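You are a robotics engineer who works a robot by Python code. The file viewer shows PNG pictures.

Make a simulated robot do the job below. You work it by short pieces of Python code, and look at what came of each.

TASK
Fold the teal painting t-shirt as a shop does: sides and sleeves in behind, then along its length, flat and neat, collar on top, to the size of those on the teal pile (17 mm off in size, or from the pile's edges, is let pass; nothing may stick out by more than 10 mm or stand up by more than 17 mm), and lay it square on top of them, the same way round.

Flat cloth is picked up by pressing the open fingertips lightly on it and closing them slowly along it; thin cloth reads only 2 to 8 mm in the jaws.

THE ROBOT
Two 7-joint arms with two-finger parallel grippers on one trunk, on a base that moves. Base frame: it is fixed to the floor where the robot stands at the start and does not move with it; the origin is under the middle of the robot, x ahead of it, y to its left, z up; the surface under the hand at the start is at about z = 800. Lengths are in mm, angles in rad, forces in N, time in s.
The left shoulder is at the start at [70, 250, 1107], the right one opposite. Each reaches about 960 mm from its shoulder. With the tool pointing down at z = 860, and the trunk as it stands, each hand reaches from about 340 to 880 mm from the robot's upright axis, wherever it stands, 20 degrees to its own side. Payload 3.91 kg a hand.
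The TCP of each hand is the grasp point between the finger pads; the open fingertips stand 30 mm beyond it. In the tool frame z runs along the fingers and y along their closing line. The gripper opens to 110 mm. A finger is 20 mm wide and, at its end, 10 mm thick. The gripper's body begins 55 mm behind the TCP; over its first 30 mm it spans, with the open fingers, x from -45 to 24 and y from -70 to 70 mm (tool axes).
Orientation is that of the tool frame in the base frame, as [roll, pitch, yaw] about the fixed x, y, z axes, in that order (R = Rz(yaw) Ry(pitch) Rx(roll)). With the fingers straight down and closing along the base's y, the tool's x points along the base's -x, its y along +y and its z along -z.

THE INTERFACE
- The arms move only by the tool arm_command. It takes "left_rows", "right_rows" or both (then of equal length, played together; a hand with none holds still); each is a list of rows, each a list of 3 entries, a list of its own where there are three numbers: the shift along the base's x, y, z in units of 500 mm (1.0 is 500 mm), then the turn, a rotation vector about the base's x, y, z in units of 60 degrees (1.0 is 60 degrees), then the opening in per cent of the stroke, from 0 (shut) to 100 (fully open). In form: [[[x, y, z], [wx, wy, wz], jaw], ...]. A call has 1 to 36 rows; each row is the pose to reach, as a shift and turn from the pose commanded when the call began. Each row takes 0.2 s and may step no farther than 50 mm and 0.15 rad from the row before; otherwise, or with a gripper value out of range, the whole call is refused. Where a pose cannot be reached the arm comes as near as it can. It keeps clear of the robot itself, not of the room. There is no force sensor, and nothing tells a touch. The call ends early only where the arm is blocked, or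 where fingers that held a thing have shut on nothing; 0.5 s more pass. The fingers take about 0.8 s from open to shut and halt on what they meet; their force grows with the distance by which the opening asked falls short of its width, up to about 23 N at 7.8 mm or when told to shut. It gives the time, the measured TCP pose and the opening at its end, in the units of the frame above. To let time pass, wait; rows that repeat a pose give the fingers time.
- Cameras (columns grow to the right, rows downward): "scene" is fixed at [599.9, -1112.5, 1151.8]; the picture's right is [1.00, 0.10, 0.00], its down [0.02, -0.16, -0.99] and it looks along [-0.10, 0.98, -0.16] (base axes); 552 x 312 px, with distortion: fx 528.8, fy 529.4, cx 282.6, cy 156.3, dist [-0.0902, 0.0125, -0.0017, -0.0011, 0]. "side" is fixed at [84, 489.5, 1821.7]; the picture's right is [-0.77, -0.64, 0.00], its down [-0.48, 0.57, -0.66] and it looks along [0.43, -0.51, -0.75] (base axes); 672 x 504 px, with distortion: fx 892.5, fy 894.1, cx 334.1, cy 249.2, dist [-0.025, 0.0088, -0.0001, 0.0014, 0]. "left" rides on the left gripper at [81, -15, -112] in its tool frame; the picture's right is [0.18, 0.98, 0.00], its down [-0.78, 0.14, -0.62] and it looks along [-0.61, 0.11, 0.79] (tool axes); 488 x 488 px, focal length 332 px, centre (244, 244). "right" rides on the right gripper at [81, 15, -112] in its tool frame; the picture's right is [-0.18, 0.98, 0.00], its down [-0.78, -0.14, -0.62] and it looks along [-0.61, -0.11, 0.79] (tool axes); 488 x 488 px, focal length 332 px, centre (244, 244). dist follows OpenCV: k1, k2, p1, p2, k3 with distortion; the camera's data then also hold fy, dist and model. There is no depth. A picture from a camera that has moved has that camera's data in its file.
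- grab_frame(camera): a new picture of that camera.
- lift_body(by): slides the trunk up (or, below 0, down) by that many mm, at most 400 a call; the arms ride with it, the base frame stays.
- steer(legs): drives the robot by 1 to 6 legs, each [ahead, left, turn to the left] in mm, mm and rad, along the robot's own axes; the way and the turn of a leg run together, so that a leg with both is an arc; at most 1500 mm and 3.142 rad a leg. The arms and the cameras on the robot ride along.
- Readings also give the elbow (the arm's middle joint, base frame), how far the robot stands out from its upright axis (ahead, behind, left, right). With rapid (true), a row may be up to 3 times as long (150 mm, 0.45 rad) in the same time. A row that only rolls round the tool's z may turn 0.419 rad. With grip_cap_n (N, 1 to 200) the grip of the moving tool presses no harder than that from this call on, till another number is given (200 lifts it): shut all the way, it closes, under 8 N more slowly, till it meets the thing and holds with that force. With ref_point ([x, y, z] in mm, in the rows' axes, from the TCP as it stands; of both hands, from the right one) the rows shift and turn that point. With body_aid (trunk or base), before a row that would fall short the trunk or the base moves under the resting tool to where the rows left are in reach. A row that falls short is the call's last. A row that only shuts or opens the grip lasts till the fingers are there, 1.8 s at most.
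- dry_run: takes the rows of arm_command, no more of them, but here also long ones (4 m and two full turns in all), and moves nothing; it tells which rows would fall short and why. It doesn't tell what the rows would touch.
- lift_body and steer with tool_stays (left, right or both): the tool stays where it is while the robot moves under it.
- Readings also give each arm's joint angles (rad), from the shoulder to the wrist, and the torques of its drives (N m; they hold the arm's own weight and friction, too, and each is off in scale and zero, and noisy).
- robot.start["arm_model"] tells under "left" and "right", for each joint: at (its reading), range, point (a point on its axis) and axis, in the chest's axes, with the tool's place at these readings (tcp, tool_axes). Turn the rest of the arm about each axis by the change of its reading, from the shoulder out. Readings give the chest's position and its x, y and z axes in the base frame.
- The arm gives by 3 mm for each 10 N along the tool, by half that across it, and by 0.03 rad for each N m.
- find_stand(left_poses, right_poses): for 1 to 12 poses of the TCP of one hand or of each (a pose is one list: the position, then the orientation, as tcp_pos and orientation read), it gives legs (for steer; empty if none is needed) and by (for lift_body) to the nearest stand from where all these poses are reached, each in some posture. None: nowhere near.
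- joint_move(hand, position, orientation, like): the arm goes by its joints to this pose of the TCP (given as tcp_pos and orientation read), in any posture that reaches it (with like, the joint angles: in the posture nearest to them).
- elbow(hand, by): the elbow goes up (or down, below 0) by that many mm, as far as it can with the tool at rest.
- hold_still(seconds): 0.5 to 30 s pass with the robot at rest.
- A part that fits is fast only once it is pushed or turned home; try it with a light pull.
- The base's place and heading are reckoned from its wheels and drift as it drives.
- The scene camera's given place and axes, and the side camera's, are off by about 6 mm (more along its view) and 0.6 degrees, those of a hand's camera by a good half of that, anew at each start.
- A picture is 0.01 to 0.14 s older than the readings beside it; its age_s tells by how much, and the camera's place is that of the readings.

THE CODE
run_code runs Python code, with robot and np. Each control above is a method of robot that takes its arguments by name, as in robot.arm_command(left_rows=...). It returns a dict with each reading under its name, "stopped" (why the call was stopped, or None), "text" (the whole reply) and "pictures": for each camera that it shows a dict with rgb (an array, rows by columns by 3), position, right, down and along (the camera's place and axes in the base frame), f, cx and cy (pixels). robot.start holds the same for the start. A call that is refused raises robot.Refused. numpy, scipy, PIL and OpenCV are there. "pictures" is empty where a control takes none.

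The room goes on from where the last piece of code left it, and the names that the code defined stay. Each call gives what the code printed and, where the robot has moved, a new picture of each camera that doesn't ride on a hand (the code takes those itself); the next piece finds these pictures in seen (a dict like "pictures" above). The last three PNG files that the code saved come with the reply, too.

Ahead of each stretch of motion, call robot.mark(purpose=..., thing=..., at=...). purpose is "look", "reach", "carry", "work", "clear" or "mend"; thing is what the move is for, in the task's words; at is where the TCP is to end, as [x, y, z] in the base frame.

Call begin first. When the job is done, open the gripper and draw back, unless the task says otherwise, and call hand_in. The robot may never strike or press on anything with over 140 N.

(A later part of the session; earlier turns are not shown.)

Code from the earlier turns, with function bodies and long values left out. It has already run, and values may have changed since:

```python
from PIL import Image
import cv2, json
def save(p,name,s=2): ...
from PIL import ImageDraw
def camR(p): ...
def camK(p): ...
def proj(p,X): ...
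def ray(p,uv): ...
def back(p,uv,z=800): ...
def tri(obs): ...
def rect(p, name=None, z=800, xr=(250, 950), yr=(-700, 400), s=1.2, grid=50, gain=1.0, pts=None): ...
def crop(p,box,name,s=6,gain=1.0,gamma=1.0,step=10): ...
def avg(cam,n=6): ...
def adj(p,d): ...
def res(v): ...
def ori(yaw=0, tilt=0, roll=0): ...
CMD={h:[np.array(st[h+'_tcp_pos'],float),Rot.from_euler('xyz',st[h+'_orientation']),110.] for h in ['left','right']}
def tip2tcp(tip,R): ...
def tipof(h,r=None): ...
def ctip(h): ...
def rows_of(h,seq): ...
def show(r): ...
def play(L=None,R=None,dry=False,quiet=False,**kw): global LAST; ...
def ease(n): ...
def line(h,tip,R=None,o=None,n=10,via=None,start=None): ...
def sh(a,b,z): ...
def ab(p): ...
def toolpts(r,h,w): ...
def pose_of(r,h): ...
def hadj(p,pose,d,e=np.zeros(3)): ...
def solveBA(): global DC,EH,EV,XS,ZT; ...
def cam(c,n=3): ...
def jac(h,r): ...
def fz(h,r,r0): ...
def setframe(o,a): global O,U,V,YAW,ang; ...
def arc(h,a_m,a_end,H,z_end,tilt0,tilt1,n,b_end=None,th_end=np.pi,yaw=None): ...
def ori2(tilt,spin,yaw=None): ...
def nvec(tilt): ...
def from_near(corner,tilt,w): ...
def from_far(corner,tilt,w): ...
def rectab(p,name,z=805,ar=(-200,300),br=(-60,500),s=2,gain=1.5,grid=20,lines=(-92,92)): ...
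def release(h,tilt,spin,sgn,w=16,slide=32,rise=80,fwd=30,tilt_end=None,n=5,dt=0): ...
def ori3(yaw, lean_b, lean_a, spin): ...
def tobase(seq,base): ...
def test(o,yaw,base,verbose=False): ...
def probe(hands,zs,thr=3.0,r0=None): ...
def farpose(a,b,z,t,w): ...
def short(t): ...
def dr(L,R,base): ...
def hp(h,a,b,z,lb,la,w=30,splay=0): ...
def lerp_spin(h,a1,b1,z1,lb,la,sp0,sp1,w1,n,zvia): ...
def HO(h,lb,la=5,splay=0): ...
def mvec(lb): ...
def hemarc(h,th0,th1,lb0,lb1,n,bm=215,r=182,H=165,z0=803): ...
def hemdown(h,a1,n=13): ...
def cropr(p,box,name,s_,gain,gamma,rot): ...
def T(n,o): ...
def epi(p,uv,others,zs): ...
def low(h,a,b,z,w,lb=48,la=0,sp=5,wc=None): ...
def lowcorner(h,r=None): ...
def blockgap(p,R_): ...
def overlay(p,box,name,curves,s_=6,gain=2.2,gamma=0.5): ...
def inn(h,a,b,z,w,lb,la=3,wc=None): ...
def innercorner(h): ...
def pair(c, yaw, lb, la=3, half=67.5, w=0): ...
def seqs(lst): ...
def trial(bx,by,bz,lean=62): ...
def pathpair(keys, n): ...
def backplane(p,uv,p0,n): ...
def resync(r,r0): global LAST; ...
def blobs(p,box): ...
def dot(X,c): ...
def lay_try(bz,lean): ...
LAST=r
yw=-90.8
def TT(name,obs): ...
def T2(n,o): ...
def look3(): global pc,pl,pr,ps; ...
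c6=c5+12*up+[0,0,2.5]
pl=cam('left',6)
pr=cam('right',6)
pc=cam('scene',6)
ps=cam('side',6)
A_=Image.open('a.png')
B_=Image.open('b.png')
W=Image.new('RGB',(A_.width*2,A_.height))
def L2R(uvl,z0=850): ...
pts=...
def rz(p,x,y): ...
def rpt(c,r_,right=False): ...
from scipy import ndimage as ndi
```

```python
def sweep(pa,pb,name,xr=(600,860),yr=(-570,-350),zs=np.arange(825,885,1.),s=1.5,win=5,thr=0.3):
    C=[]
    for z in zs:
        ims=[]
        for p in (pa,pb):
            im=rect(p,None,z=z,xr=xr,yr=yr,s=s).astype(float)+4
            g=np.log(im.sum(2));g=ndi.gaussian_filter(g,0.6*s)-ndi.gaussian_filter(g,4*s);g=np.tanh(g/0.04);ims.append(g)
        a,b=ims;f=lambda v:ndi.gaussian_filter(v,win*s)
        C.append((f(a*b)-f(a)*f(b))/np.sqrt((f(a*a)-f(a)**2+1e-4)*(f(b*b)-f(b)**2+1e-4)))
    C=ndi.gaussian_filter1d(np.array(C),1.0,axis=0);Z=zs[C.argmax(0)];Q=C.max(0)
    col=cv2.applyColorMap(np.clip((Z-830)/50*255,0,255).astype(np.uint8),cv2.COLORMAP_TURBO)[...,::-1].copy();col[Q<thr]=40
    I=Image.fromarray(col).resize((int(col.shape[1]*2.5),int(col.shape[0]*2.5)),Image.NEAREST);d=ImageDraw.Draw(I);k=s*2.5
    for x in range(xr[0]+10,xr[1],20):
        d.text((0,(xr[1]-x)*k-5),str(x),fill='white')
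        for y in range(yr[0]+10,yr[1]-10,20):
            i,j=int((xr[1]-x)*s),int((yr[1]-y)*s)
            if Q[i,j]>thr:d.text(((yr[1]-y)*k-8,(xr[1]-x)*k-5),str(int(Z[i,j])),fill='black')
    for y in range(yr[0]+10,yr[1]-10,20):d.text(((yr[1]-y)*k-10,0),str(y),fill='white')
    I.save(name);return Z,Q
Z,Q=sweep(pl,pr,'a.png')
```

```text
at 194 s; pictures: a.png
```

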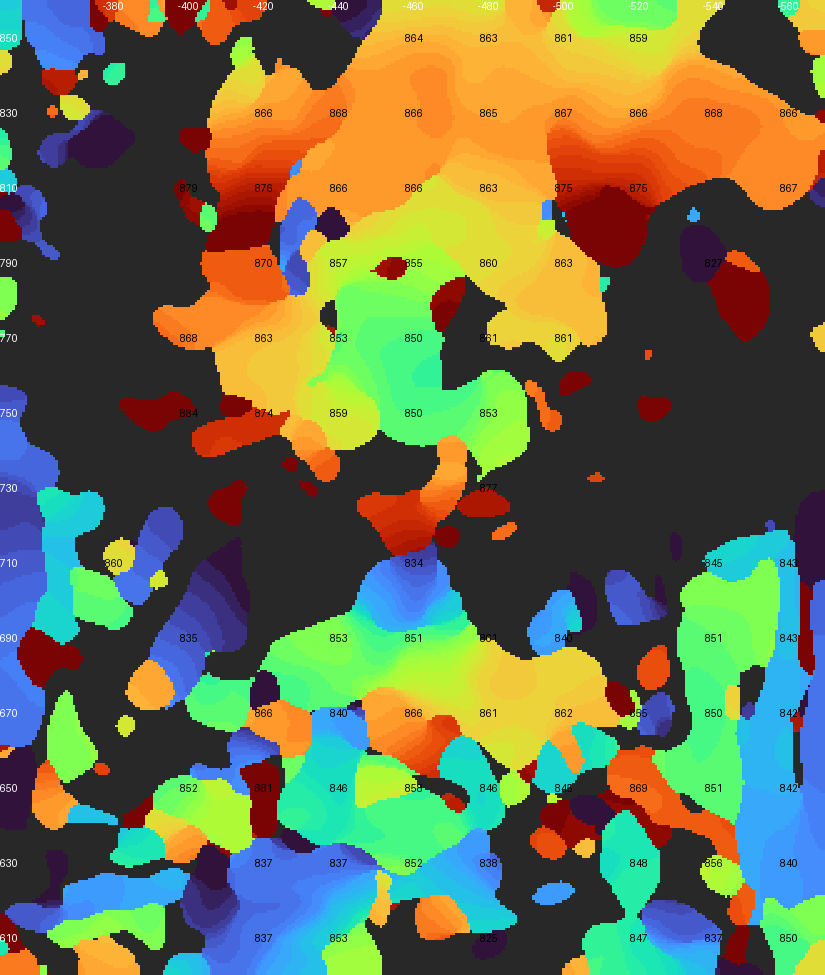

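```python
def pathp(keys,n):
    # keys: (c,yaw,lb,w,half,la)
    from scipy.interpolate import PchipInterpolator
    K=np.array([list(k[0])+list(k[1:]) for k in keys],float)
    d=np.linalg.norm(np.diff(K[:,:3],axis=0),axis=1)+2.0*np.abs(np.diff(K[:,3]))+2.0*np.abs(np.diff(K[:,4]))+0.5*np.abs(np.diff(K[:,5]))+np.abs(np.diff(K[:,6]))+2*np.abs(np.diff(K[:,7]))
    s=np.r_[0,np.cumsum(d)];s/=s[-1];Q=PchipInterpolator(s,K)(np.minimum(ease(n),1))
    P=[pair(q[:3],q[3],q[4],la=q[7],half=q[6],w=max(q[5],0)) for q in Q]
    global KEY;KEYN=keys[-1]
    return [p[0] for p in P],[p[1] for p in P]
def go(keys,n,hold=0,dry=False):
    global KEY
    L,R=pathp([KEY]+keys,n);L+=[L[-1]]*hold;R+=[R[-1]]*hold
    rr=robot.dry_run(left_rows=rows_of('left',L),right_rows=rows_of('right',R))
    if dry or 'every row is in reach' not in rr['text']:
        print('NOT MOVED',rr['text']);return None
    r=play(L,R);KEY=keys[-1];print('elb',r['left_elbow'],r['right_elbow'],'qR',r['right_joint angles'][4:]);return r
KEY=(c6+[-65,0,70],yw,-30,45,67.5,3)
Yc=-455
robot.mark(purpose="reach",thing="fold of the teal t-shirt",at=[812,-399,910])
r=go([((740,Yc,915),yw,-27,8,60,5),((825,Yc,884),yw,-25,2,56,6)],12)
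def look4():
    global pc,pl,pr,ps
    pc=cam('scene');pl=cam('left');pr=cam('right');ps=cam('side')
    Image.fromarray(np.hstack([pl['rgb'][0:330],pr['rgb'][0:330]])).point(lambda v:min(255,int(255*(v*1.5/255)**0.85))).resize((1952,660),Image.BICUBIC).save('b.png')
    crop(pc,(300,220,552,312),'c.png',5,1.4)
    crop(ps,(300,40,510,200),'a.png',6,1.3)
look4()
```

```text
t 196.6 stopped None
left tip [ 825.1 -400.4  883.5] err [-0.7 -1.4 -0.5] rerr [ 0.001 -0.001  0.001] w 3.0 tq [29.01, 1.68, 8.86, -0.25, -0.43, 0.45, -0.1]
right tip [ 824.4 -511.5  883.5] err [ 0.2 -0.5 -0.5] rerr [ 0.004  0.002 -0.   ] w 3.3 tq [32.59, 1.96, 8.14, 2.41, -0.58, -0.7, 0.21]
elb [444.0, -140.1, 1047.0] [443.0, -756.0, 999.1] qR [-2.004, 1.419, 2.271]
at 197 s; pictures: scene, side, b.png, c.png, a.png
```

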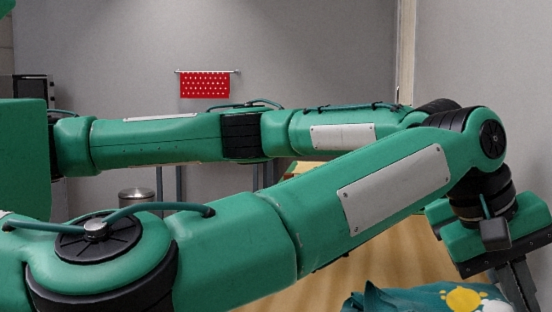

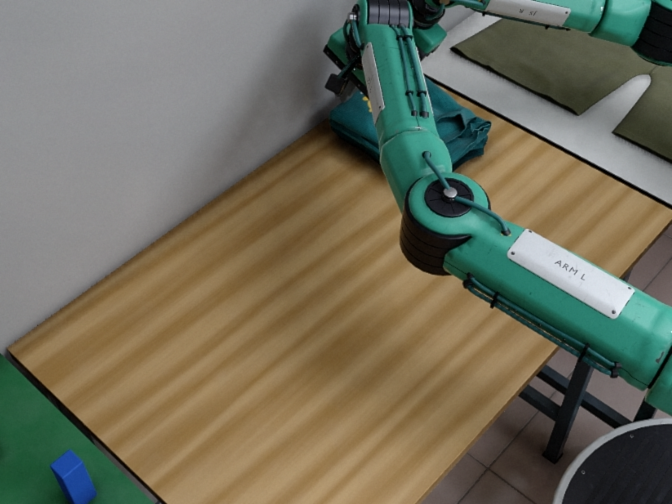

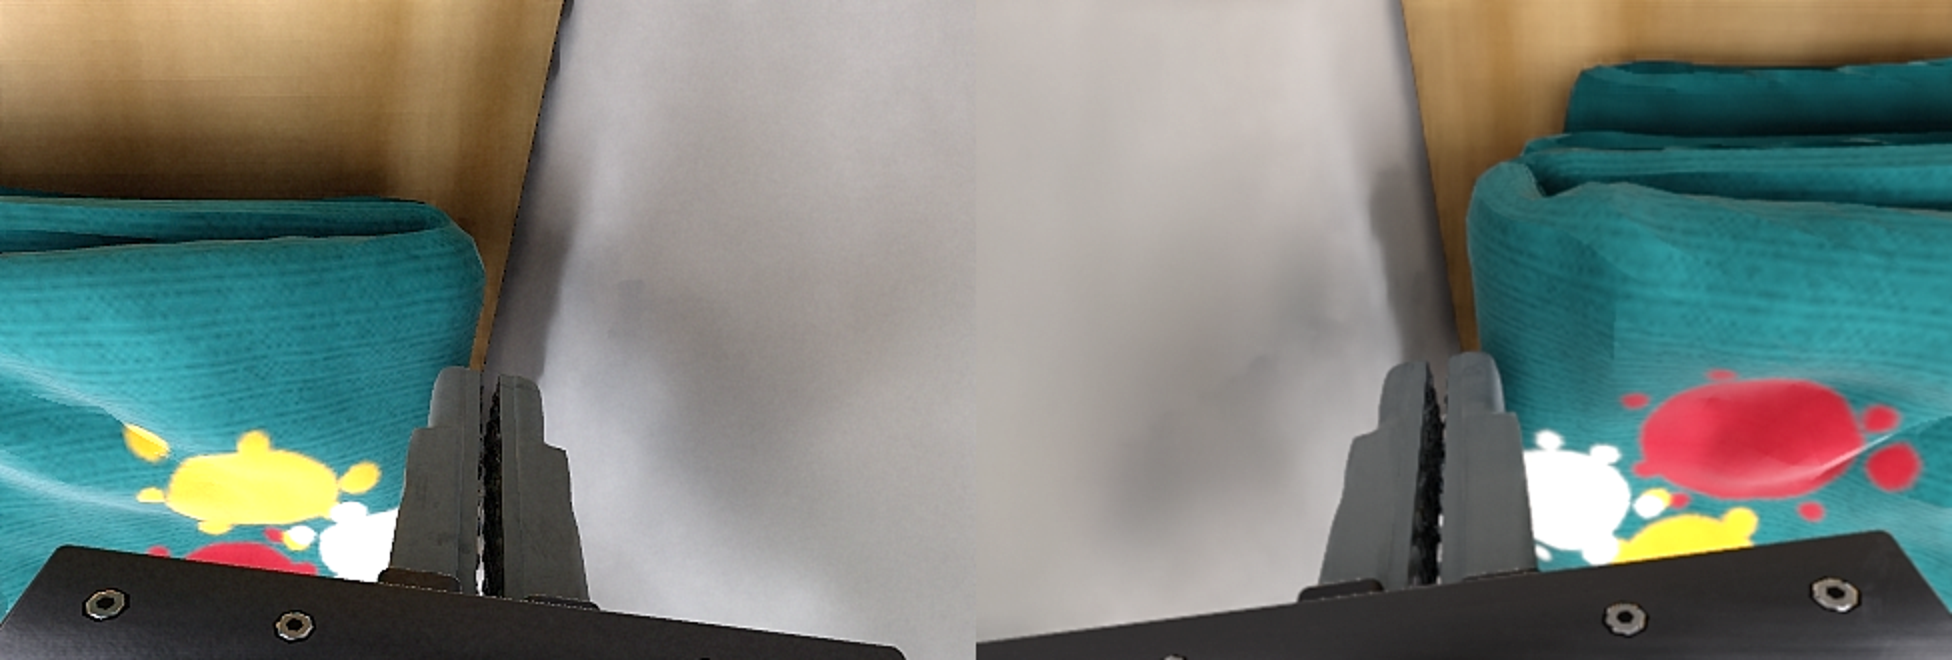

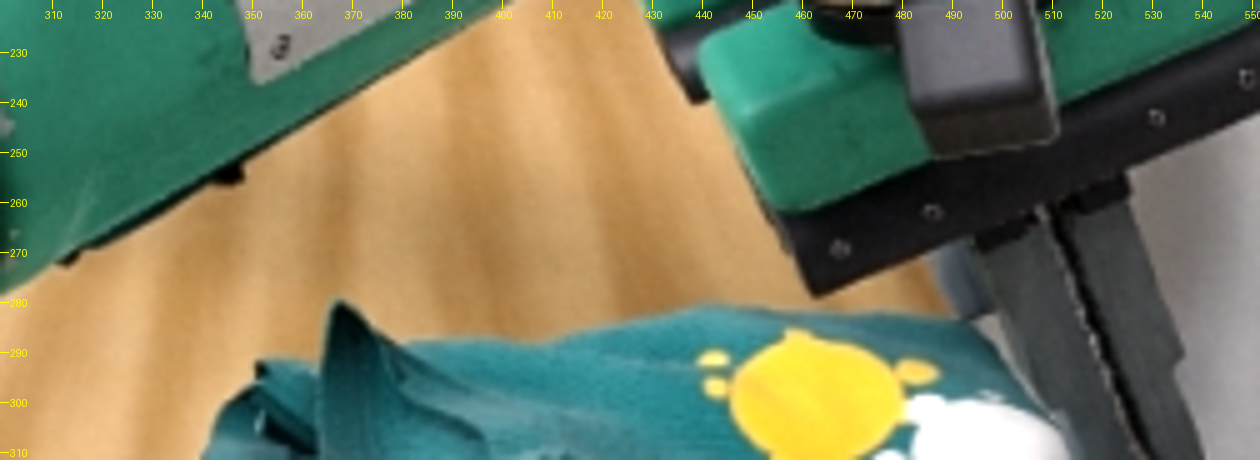

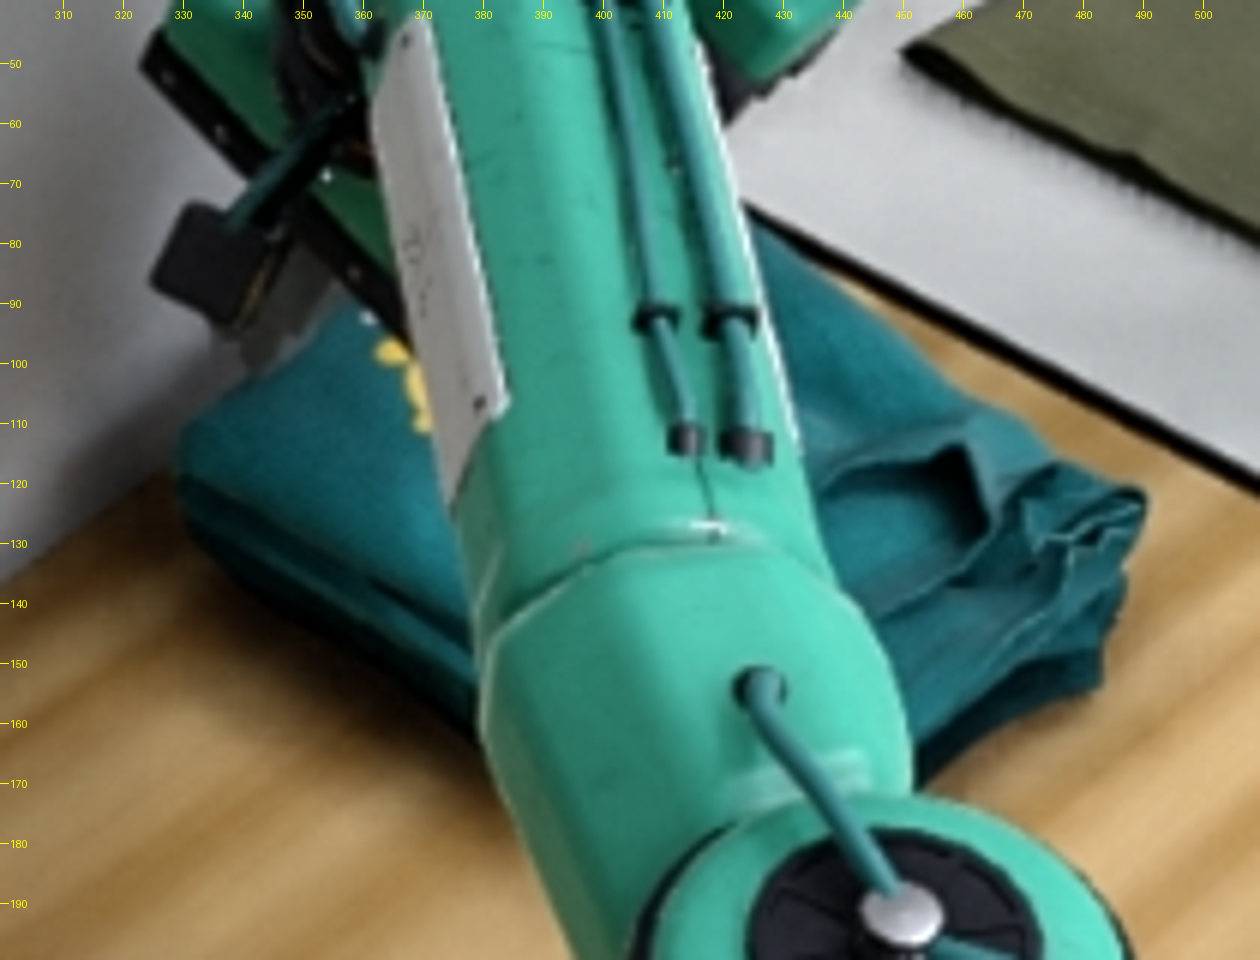

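```python
print(pl['position'],pr['position'])
for nm,p,uv,z in [('L sil',pl,(242,135),853),('L sil2',pl,(236,180),853),('L corner',pl,(222,104),838),('L table',pl,(262,85),800),('R sil',pr,(246,105),853),('R sil2',pr,(251,170),853),('R corner low',pr,(275,78),836),('R pile corner',pr,(276,69),824),('R low corner',pr,(303,35),808),('R table',pr,(228,85),800)]:
    print(nm,back(p,uv,z).round(1))
def dots(name):
    pass
rect(pl,'a.png',z=860,xr=(720,870),yr=(-560,-350),s=4,grid=20,gain=1.7)
rect(pr,'b.png',z=860,xr=(720,870),yr=(-560,-350),s=4,grid=20,gain=1.7)
A_=Image.open('a.png');B_=Image.open('b.png');W=Image.new('RGB',(A_.width*2,A_.height));W.paste(A_,(0,0));W.paste(B_,(A_.width,0));W.save('c.png')
import os;os.remove('a.png');os.remove('b.png')
PRE=(pl,pr,ps,pc)
```

```text
[ 757.4207613  -299.1534052   999.34761181] [ 751.91420332 -603.68879357  993.94039332]
L sil [ 835.7 -379.3  853. ]
L sil2 [ 836.8 -407.8  853. ]
L corner [ 828.8 -369.3  838. ]
L table [ 872.4 -373.6  800. ]
R sil [ 825.7 -542.7  853. ]
R sil2 [ 830.  -506.4  853. ]
R corner low [ 816.5 -548.1  836. ]
R pile corner [ 820.3 -548.2  824. ]
R low corner [ 810.2 -558.2  808. ]
R table [ 863.6 -532.7  800. ]
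at 197 s; pictures: c.png
```

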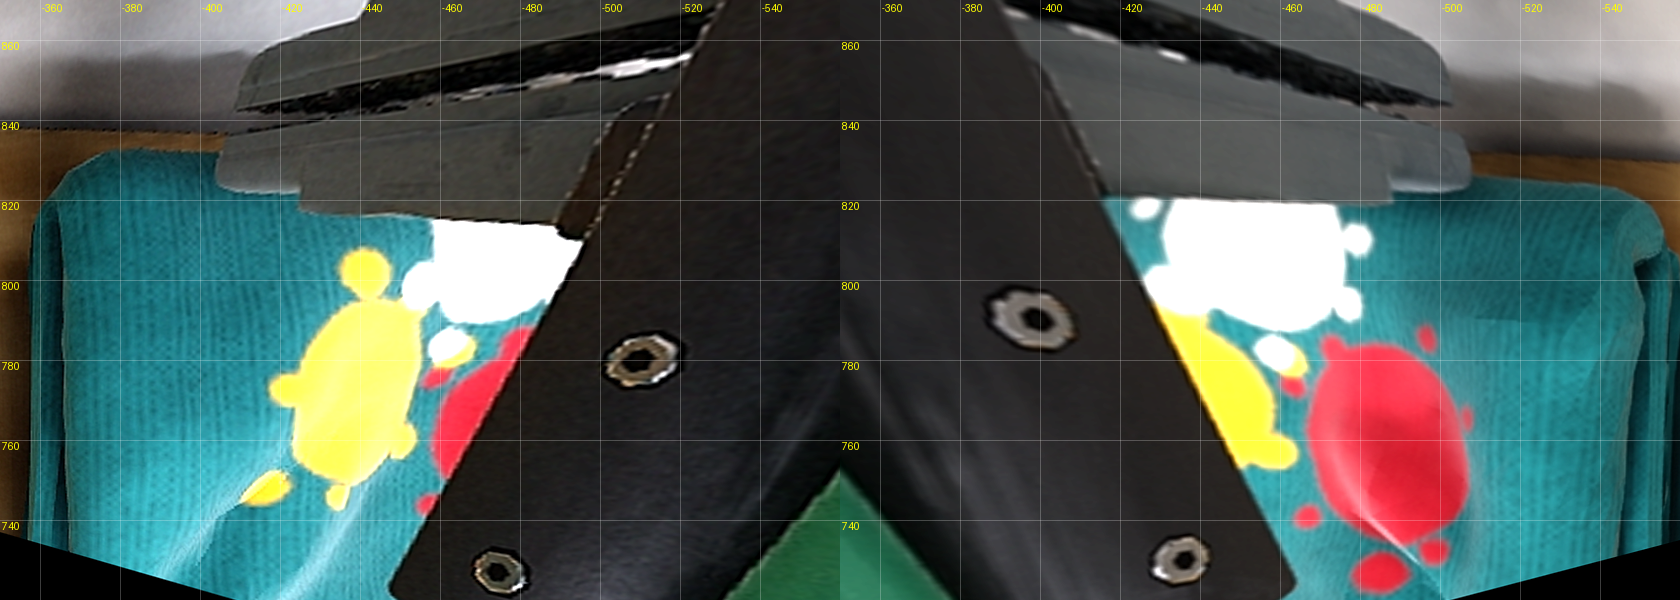

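```python
robot.mark(purpose="work",thing="fold of the teal t-shirt",at=[797,-399,872])
r0=LAST
r=go([((824,Yc,868),yw,-25,2,56,6),((816,Yc,856),yw,-25,2,56,6),((809,Yc,847),yw,-25,2,56,6)],8)
print([round(fz(h,r,r0),1) for h in CMD])
look4()
```

```text
t 198.7 stopped None
left tip [ 809.7 -399.3  846.8] err [-0.1 -0.3 -0.2] rerr [ 0.003 -0.001  0.003] w 2.6 tq [28.45, 0.19, 9.01, 0.53, -0.13, 0.25, -0.2]
right tip [ 808.6 -511.9  846.2] err [ 0.4 -0.9 -0.8] rerr [ 0.002  0.001 -0.002] w 3.3 tq [31.64, 1.27, 8.58, 1.81, -0.41, -0.41, 0.09]
elb [443.0, -121.2, 1031.8] [437.9, -773.0, 975.0] qR [-2.033, 1.393, 2.334]
[np.float64(0.6), np.float64(0.9)]
at 199 s; pictures: scene, side, b.png, c.png, a.png
```

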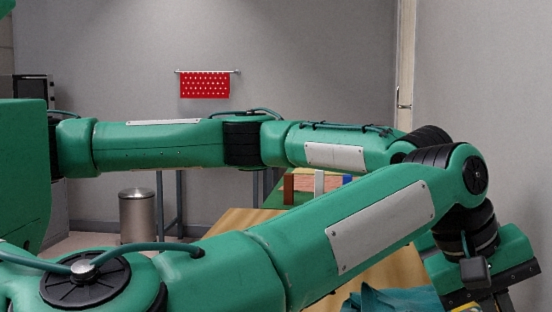

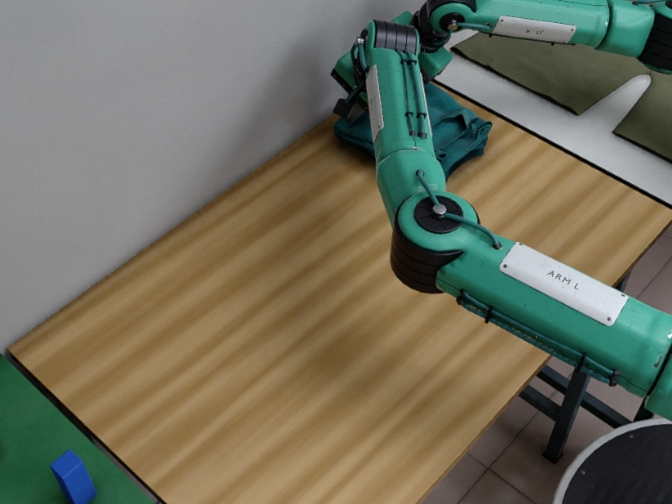

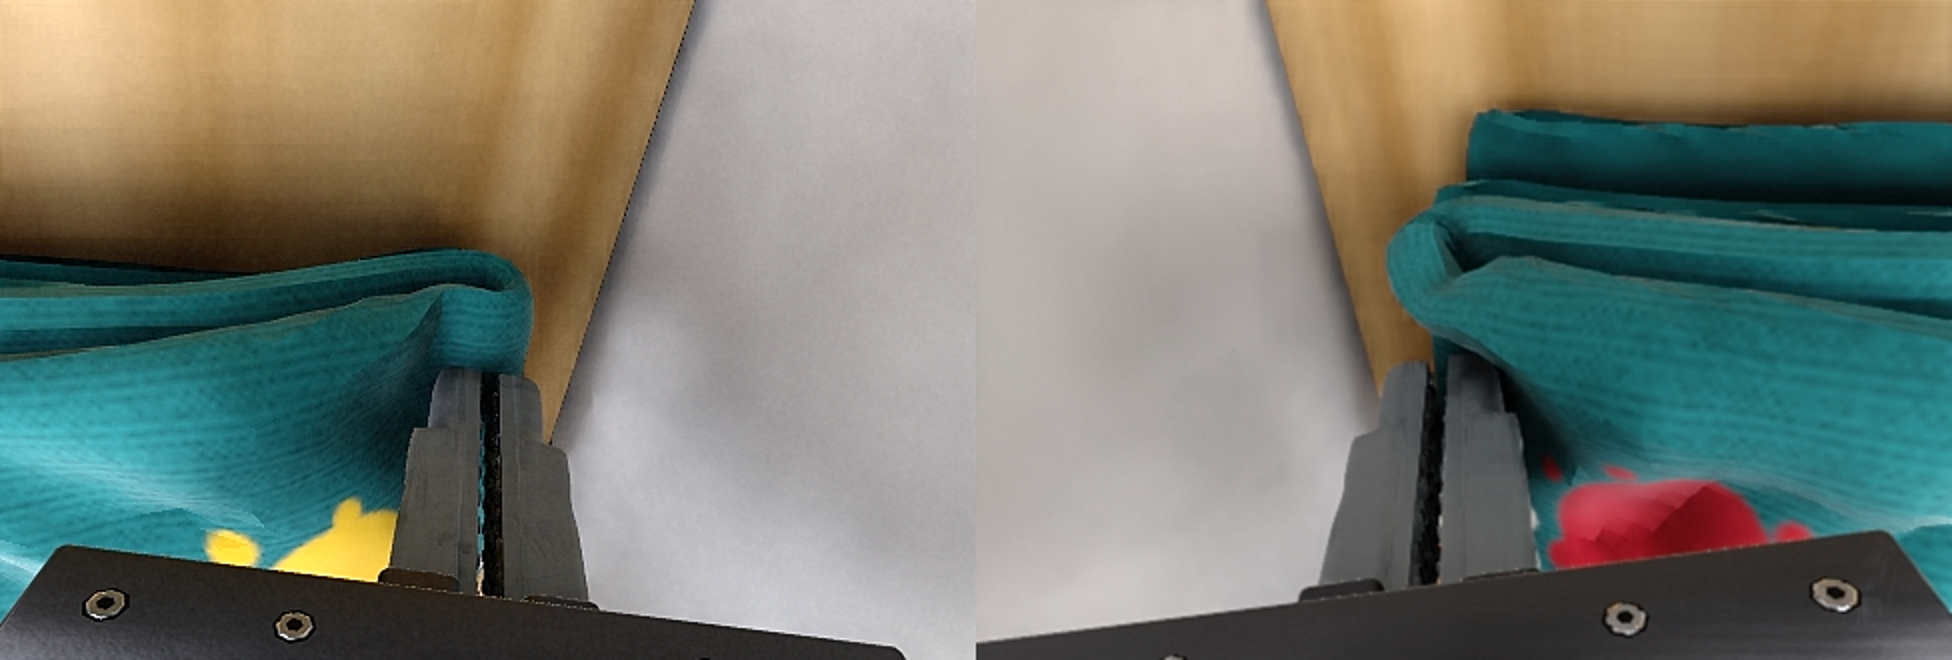

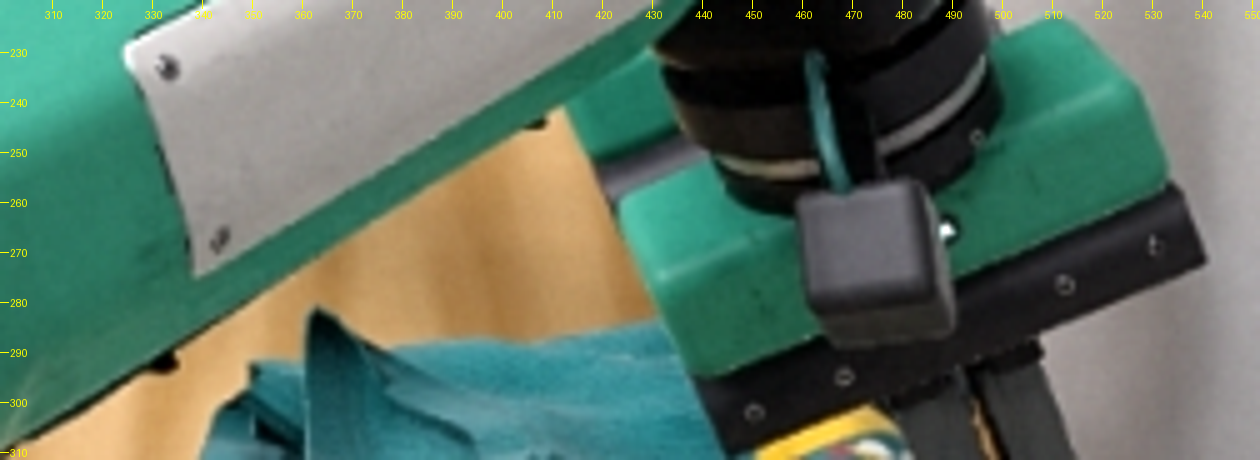

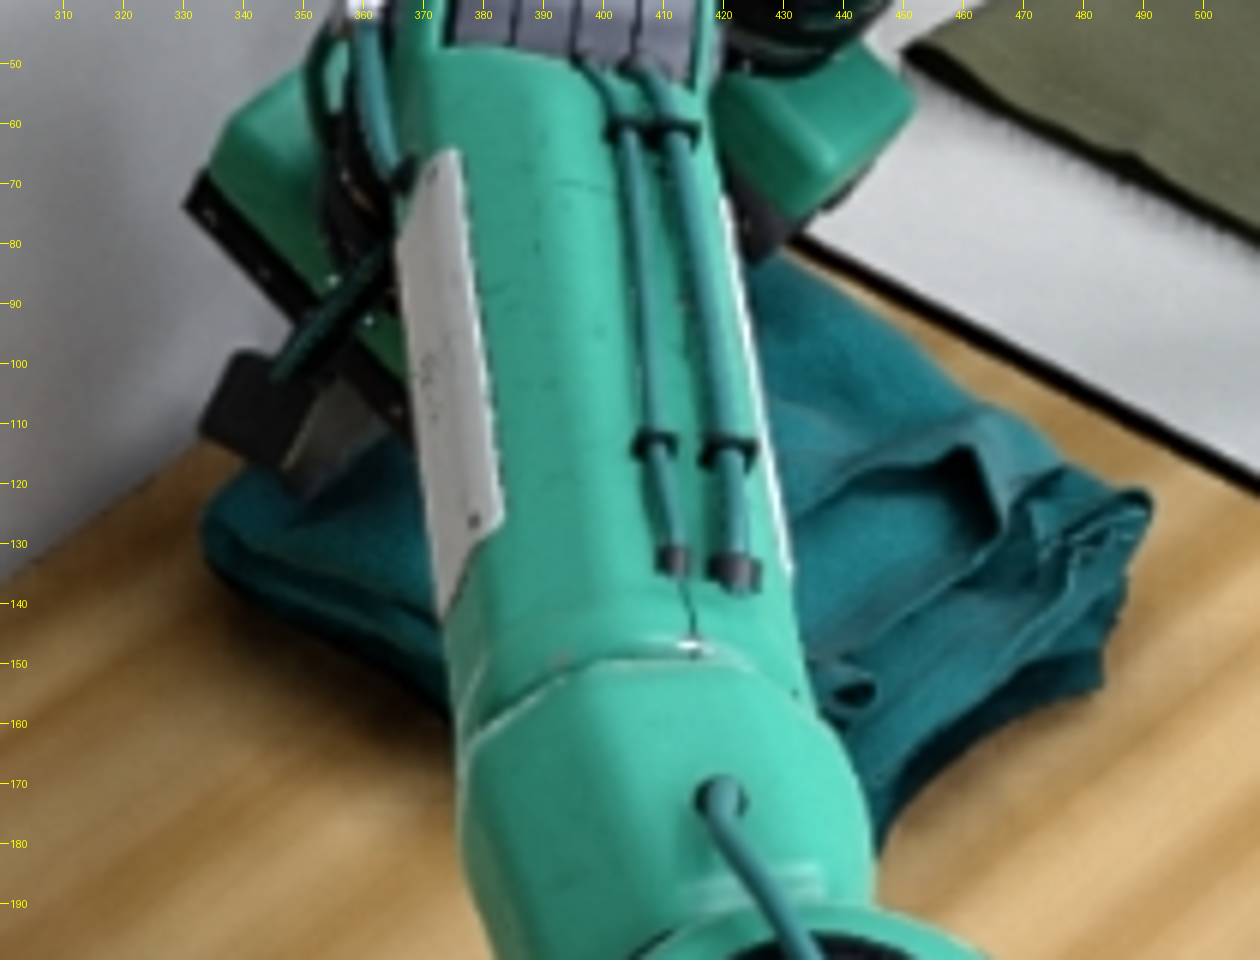

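```python
r1=LAST
r=go([((809,Yc,838),yw,-25,2,56,6)],3)
print([round(fz(h,r,r0),1) for h in CMD])
look4()
```

```text
t 199.9 stopped None
left tip [ 809.5 -400.   838.2] err [-0.3 -1.   0.2] rerr [ 0.001 -0.001  0.003] w 2.6 tq [27.29, 1.59, 8.46, 0.65, -0.27, 0.36, -0.19]
right tip [ 807.6 -511.2  838.1] err [-0.6 -0.2  0.1] rerr [ 0.002  0.001 -0.002] w 3.0 tq [30.58, 1.79, 8.19, 2.22, -0.4, -0.35, 0.14]
elb [443.1, -121.1, 1027.0] [436.9, -774.0, 971.1] qR [-2.039, 1.382, 2.337]
[np.float64(2.1), np.float64(2.2)]
at 208 s; pictures: scene, side, b.png, c.png, a.png
```

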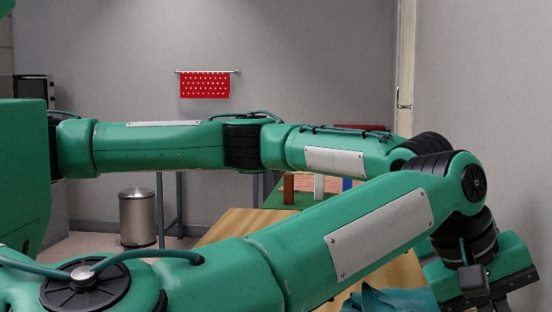

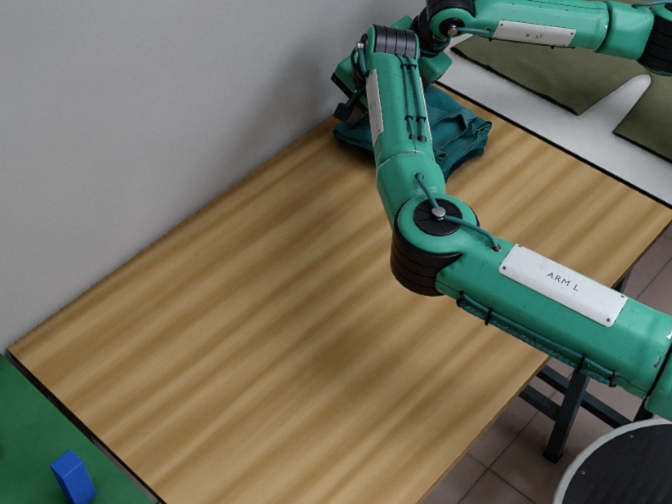

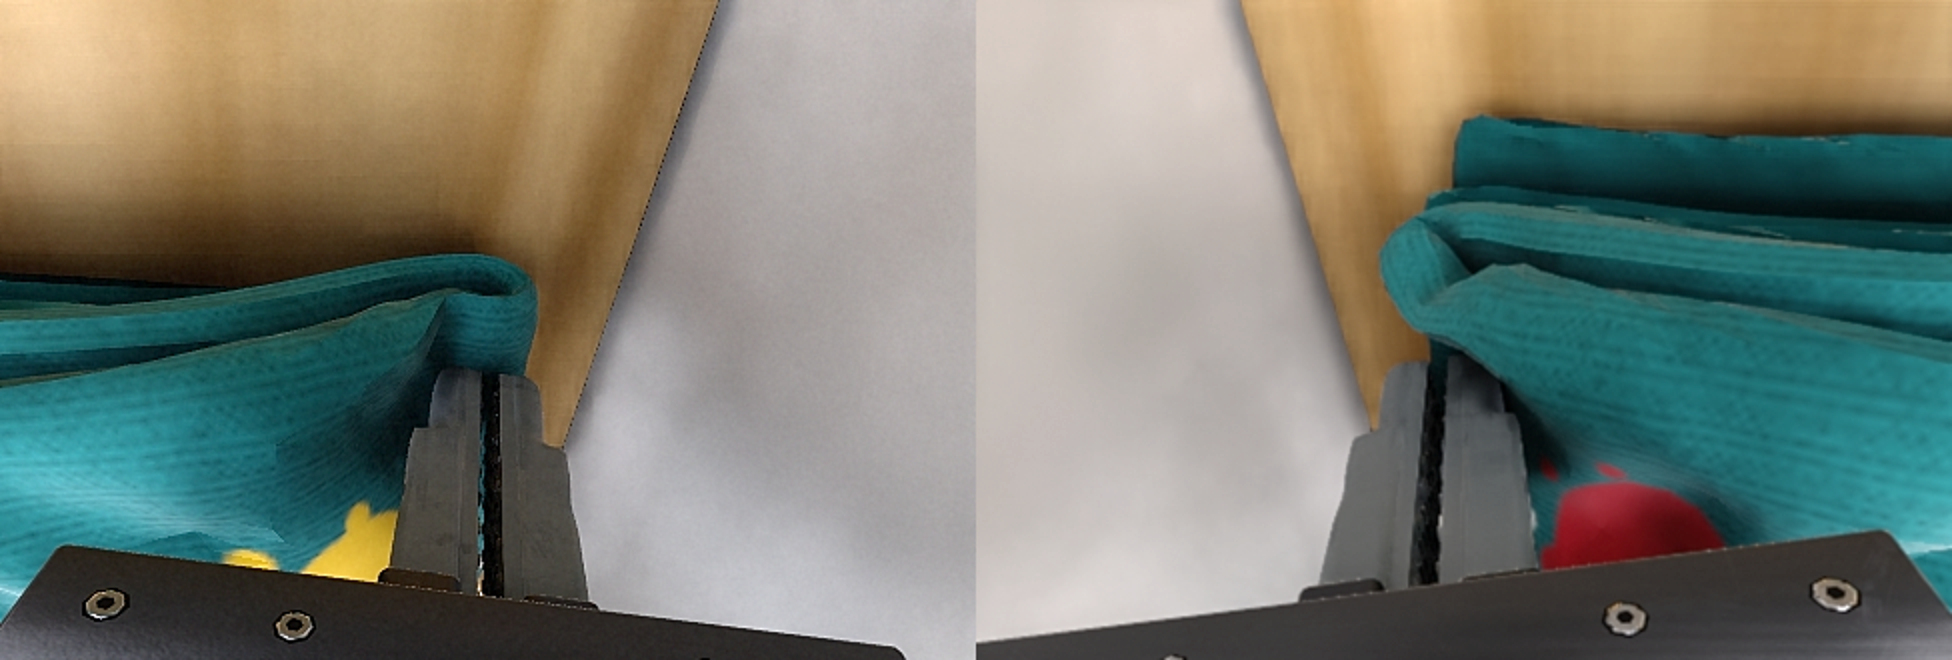

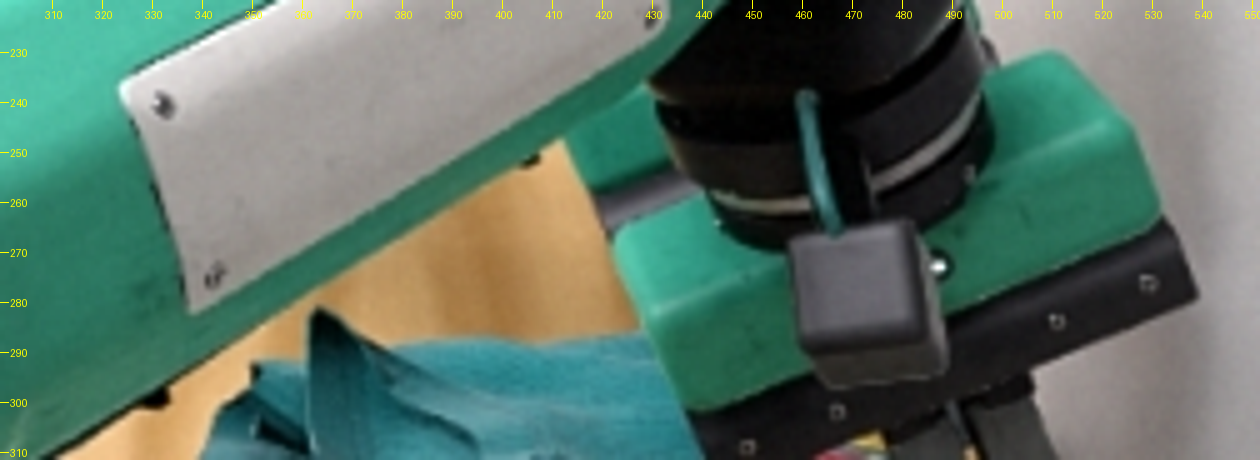

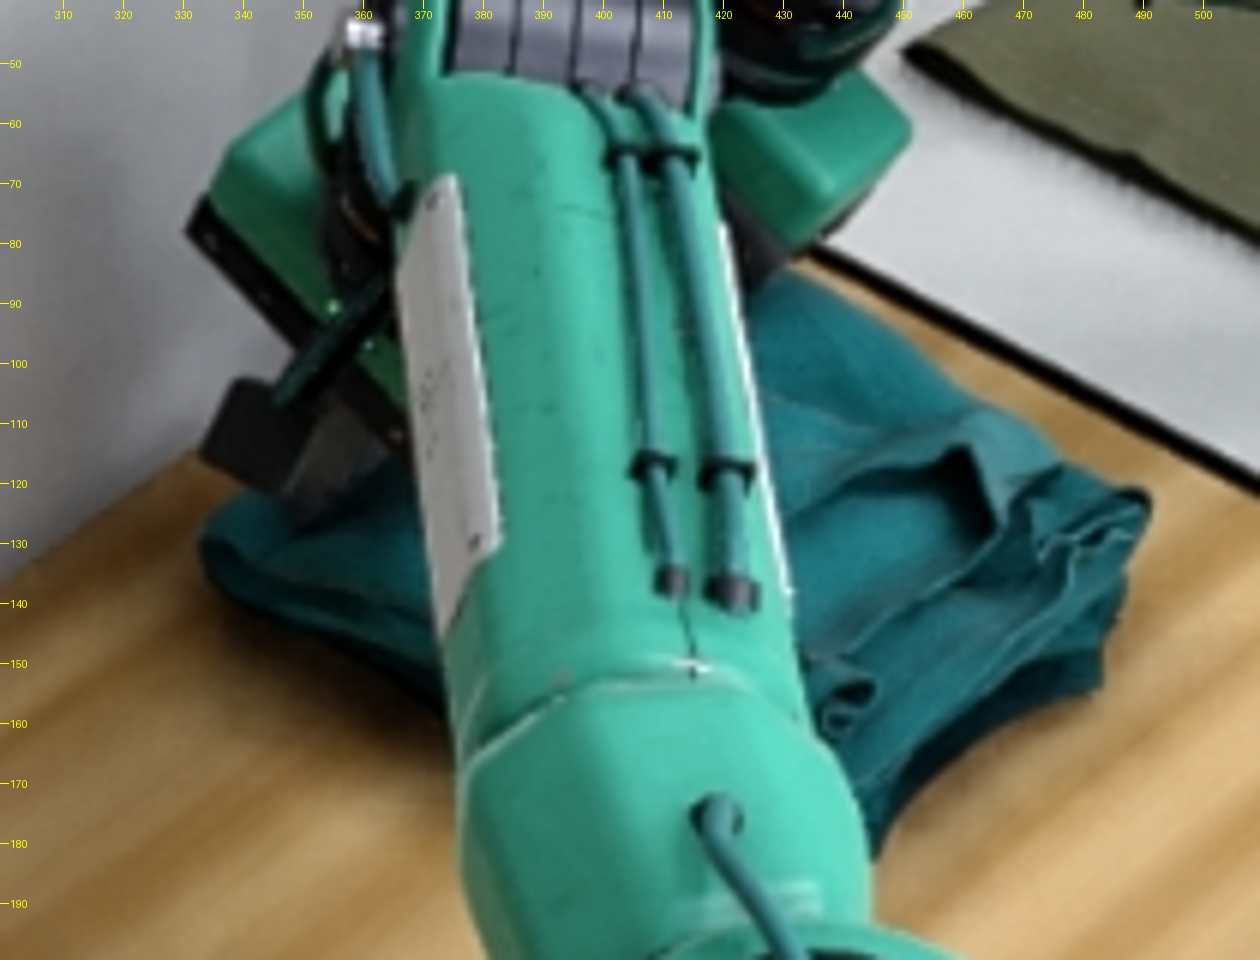

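```python
r=go([((809,Yc,833),yw,-25,2,56,6)],2)
print([round(fz(h,r,r0),1) for h in CMD])
pl=cam('left',1);pr=cam('right',1)
Image.fromarray(np.hstack([pl['rgb'][0:330],pr['rgb'][0:330]])).point(lambda v:min(255,int(255*(v*1.5/255)**0.85))).resize((1952,660),Image.BICUBIC).save('d.png')
r=go([((806,Yc,862),yw,-25,2,56,6),((790,Yc,884),yw,-25,2,56,6)],6)
pc=cam('scene');pl=cam('left');pr=cam('right');ps=cam('side')
Image.fromarray(np.hstack([pl['rgb'][0:330],pr['rgb'][0:330]])).point(lambda v:min(255,int(255*(v*1.5/255)**0.85))).resize((1952,660),Image.BICUBIC).save('b.png')
crop(pc,(300,220,552,312),'c.png',5,1.4)
```

```text
t 208.7 stopped None
left tip [ 809.8 -399.8  833.8] err [-0.  -0.8  0.8] rerr [ 0.001 -0.003  0.003] w 2.6 tq [26.69, 1.12, 8.5, 0.01, -0.26, 0.08, -0.22]
right tip [ 807.5 -511.4  833.6] err [-0.7 -0.4  0.6] rerr [ 0.002  0.001 -0.002] w 3.0 tq [29.44, 2.05, 7.6, 1.87, -0.36, -0.23, 0.16]
elb [443.0, -121.0, 1024.0] [437.1, -774.1, 969.2] qR [-2.042, 1.377, 2.339]
[np.float64(2.8), np.float64(3.7)]
t 210.4 stopped None
left tip [ 790.9 -399.8  883.4] err [ 0.1 -0.8 -0.6] rerr [ 0.002 -0.001  0.003] w 3.0 tq [28.08, 1.55, 10.29, -0.05, -0.11, 0.29, -0.23]
right tip [ 789.2 -511.8  883.1] err [ 0.  -0.8 -0.9] rerr [ 0.002  0.001 -0.   ] w 3.3 tq [31.44, 1.91, 9.42, 2.17, -0.5, -0.52, 0.19]
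elb [439.0, -107.2, 1053.0] [435.9, -784.1, 990.0] qR [-2.011, 1.464, 2.372]
at 210 s; pictures: scene, side, d.png, b.png, c.png
```

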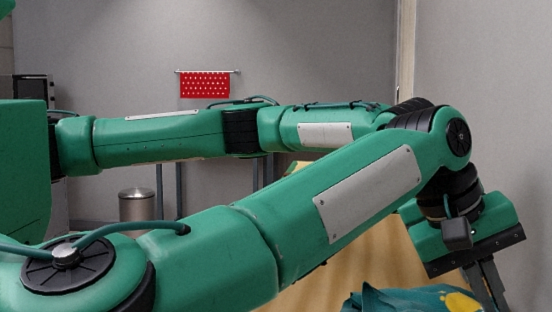

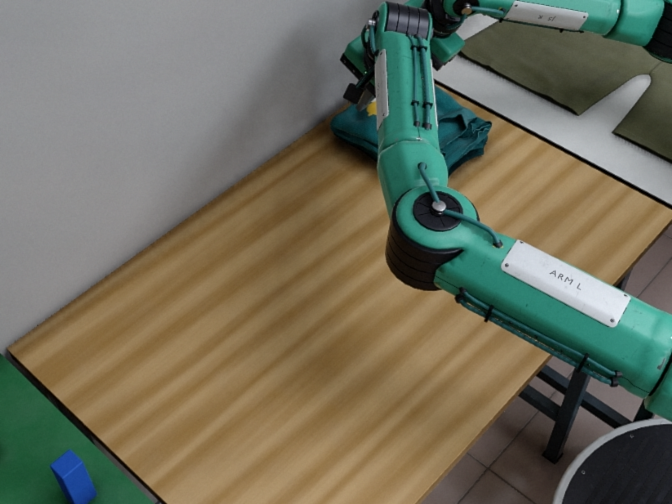

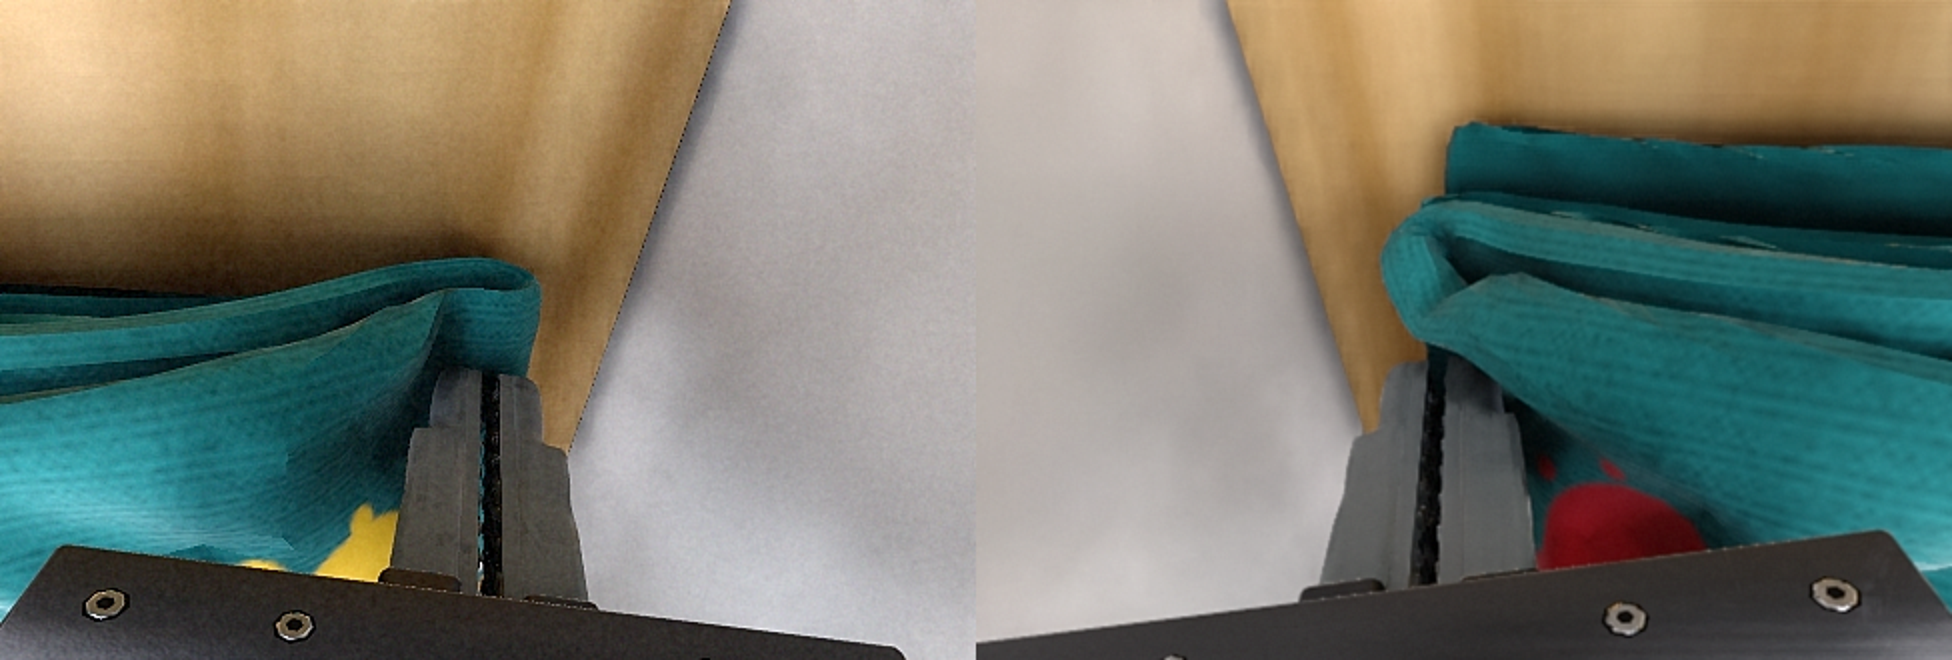

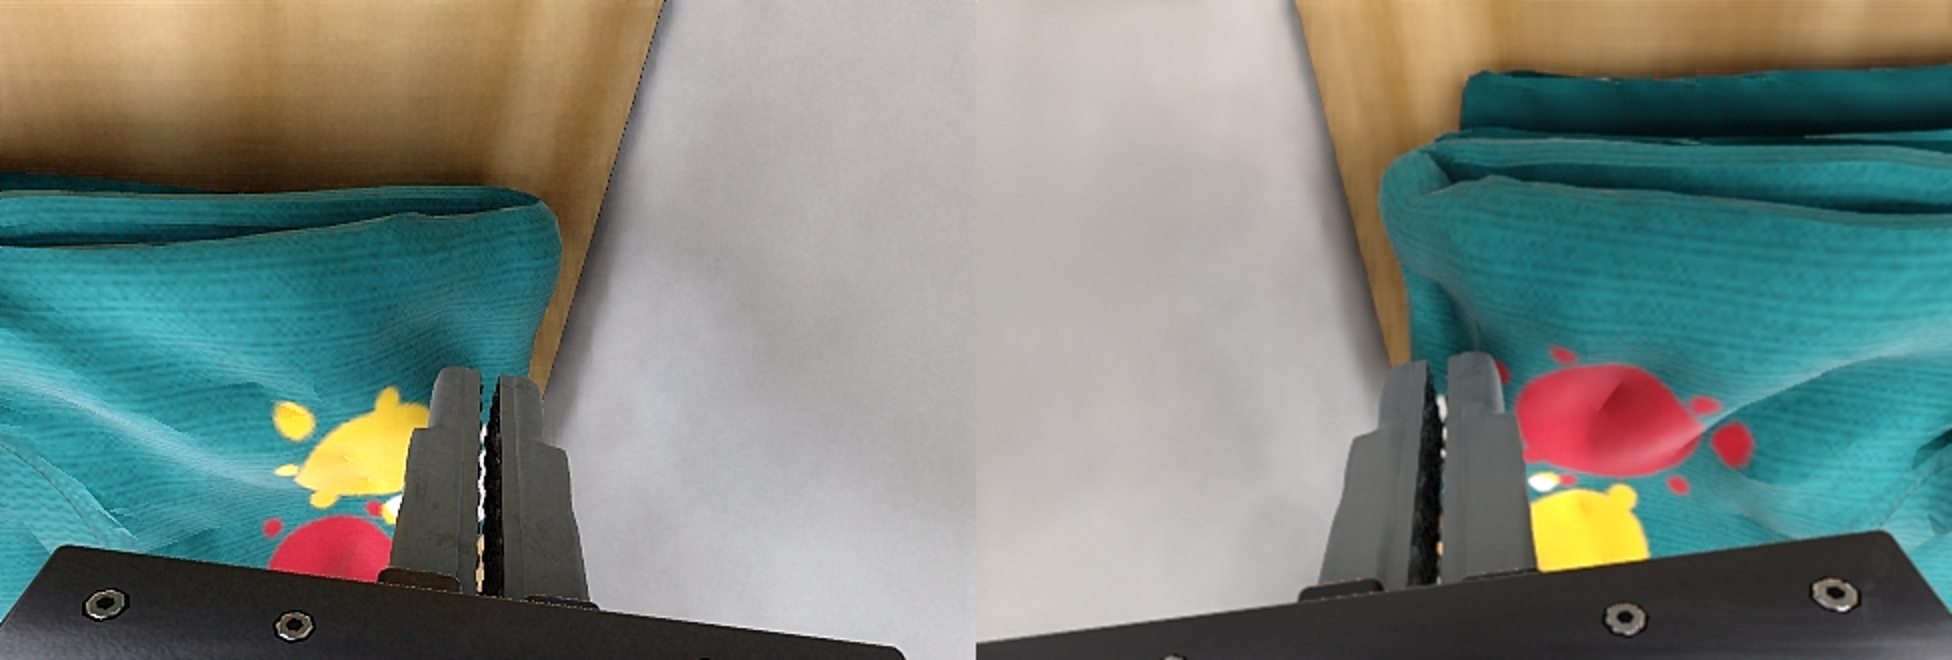

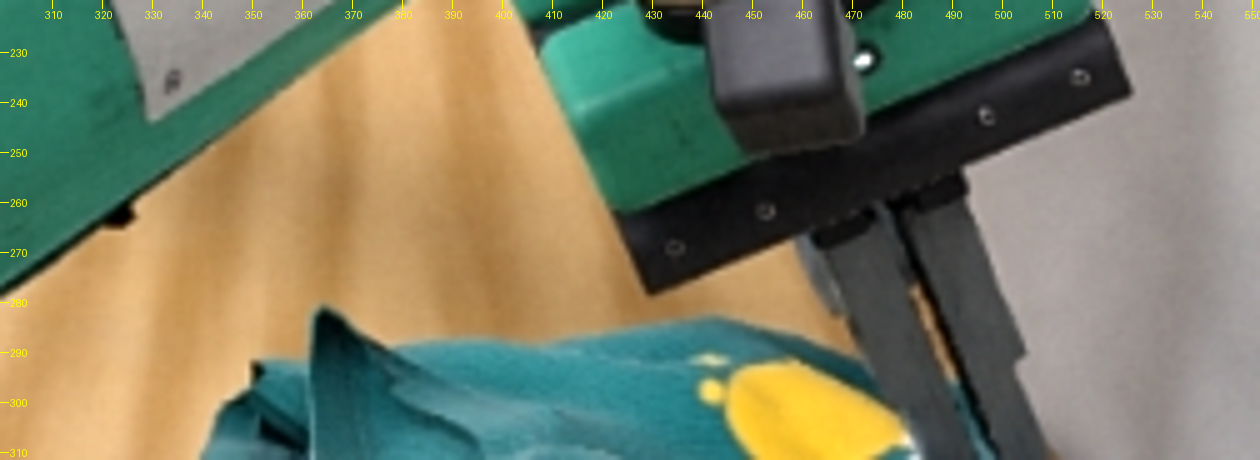

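```python
robot.mark(purpose="work",thing="teal t-shirt, pat flat",at=[745,-403,860])
r0=LAST
r=go([((756,-457,886),yw,-4,30,49,10),((750,-457,868),yw,0,30,48,10),((746,-457,831),yw,0,30,48,10)],11,hold=1)
if r:
    print([round(fz(h,r,r0),1) for h in CMD])
    pl=cam('left',1);pr=cam('right',1)
    Image.fromarray(np.hstack([pl['rgb'][0:330],pr['rgb'][0:330]])).point(lambda v:min(255,int(255*(v*1.5/255)**0.85))).resize((1952,660),Image.BICUBIC).save('d.png')
    r=go([((746,-457,862),yw,0,30,50,10),((748,-457,888),yw,0,36,66,6)],6)
    pc=cam('scene');pl=cam('left');pr=cam('right');ps=cam('side')
    Image.fromarray(np.hstack([pl['rgb'][0:330],pr['rgb'][0:330]])).point(lambda v:min(255,int(255*(v*1.5/255)**0.85))).resize((1952,660),Image.BICUBIC).save('b.png')
    crop(pc,(300,220,552,312),'c.png',5,1.4)
```

```text
t 213.3 stopped None
left tip [ 746.5 -410.1  832.4] err [-0.1 -1.1  1.4] rerr [ 0.001 -0.004 -0.002] w 27.8 tq [26.3, 1.45, 7.23, 0.42, -0.3, -0.18, -0.12]
right tip [ 744.7 -505.8  832. ] err [-0.6 -0.8  1. ] rerr [ 0.002 -0.003 -0.003] w 29.6 tq [29.09, 2.73, 6.22, 2.01, -0.45, -0.06, 0.15]
elb [446.0, -151.0, 1021.9] [442.1, -752.1, 974.1] qR [-1.749, 1.682, 2.271]
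[np.float64(3.8), np.float64(4.5)]
t 217.9 stopped None
left tip [ 749.4 -392.   888.3] err [ 0.5 -1.   0.3] rerr [ 0.002  0.004 -0.002] w 37.0 tq [29.3, 0.6, 8.03, 0.43, 0.08, 0.17, -0.17]
right tip [ 747.5 -523.4  886.7] err [ 0.4 -0.4 -1.3] rerr [ 0.001  0.002 -0.005] w 34.0 tq [32.7, 1.75, 7.63, 2.65, -0.25, -0.33, 0.18]
elb [443.9, -159.9, 1055.0] [445.0, -746.0, 1010.9] qR [-1.744, 1.785, 2.255]
at 218 s; pictures: scene, side, d.png, b.png, c.png
```

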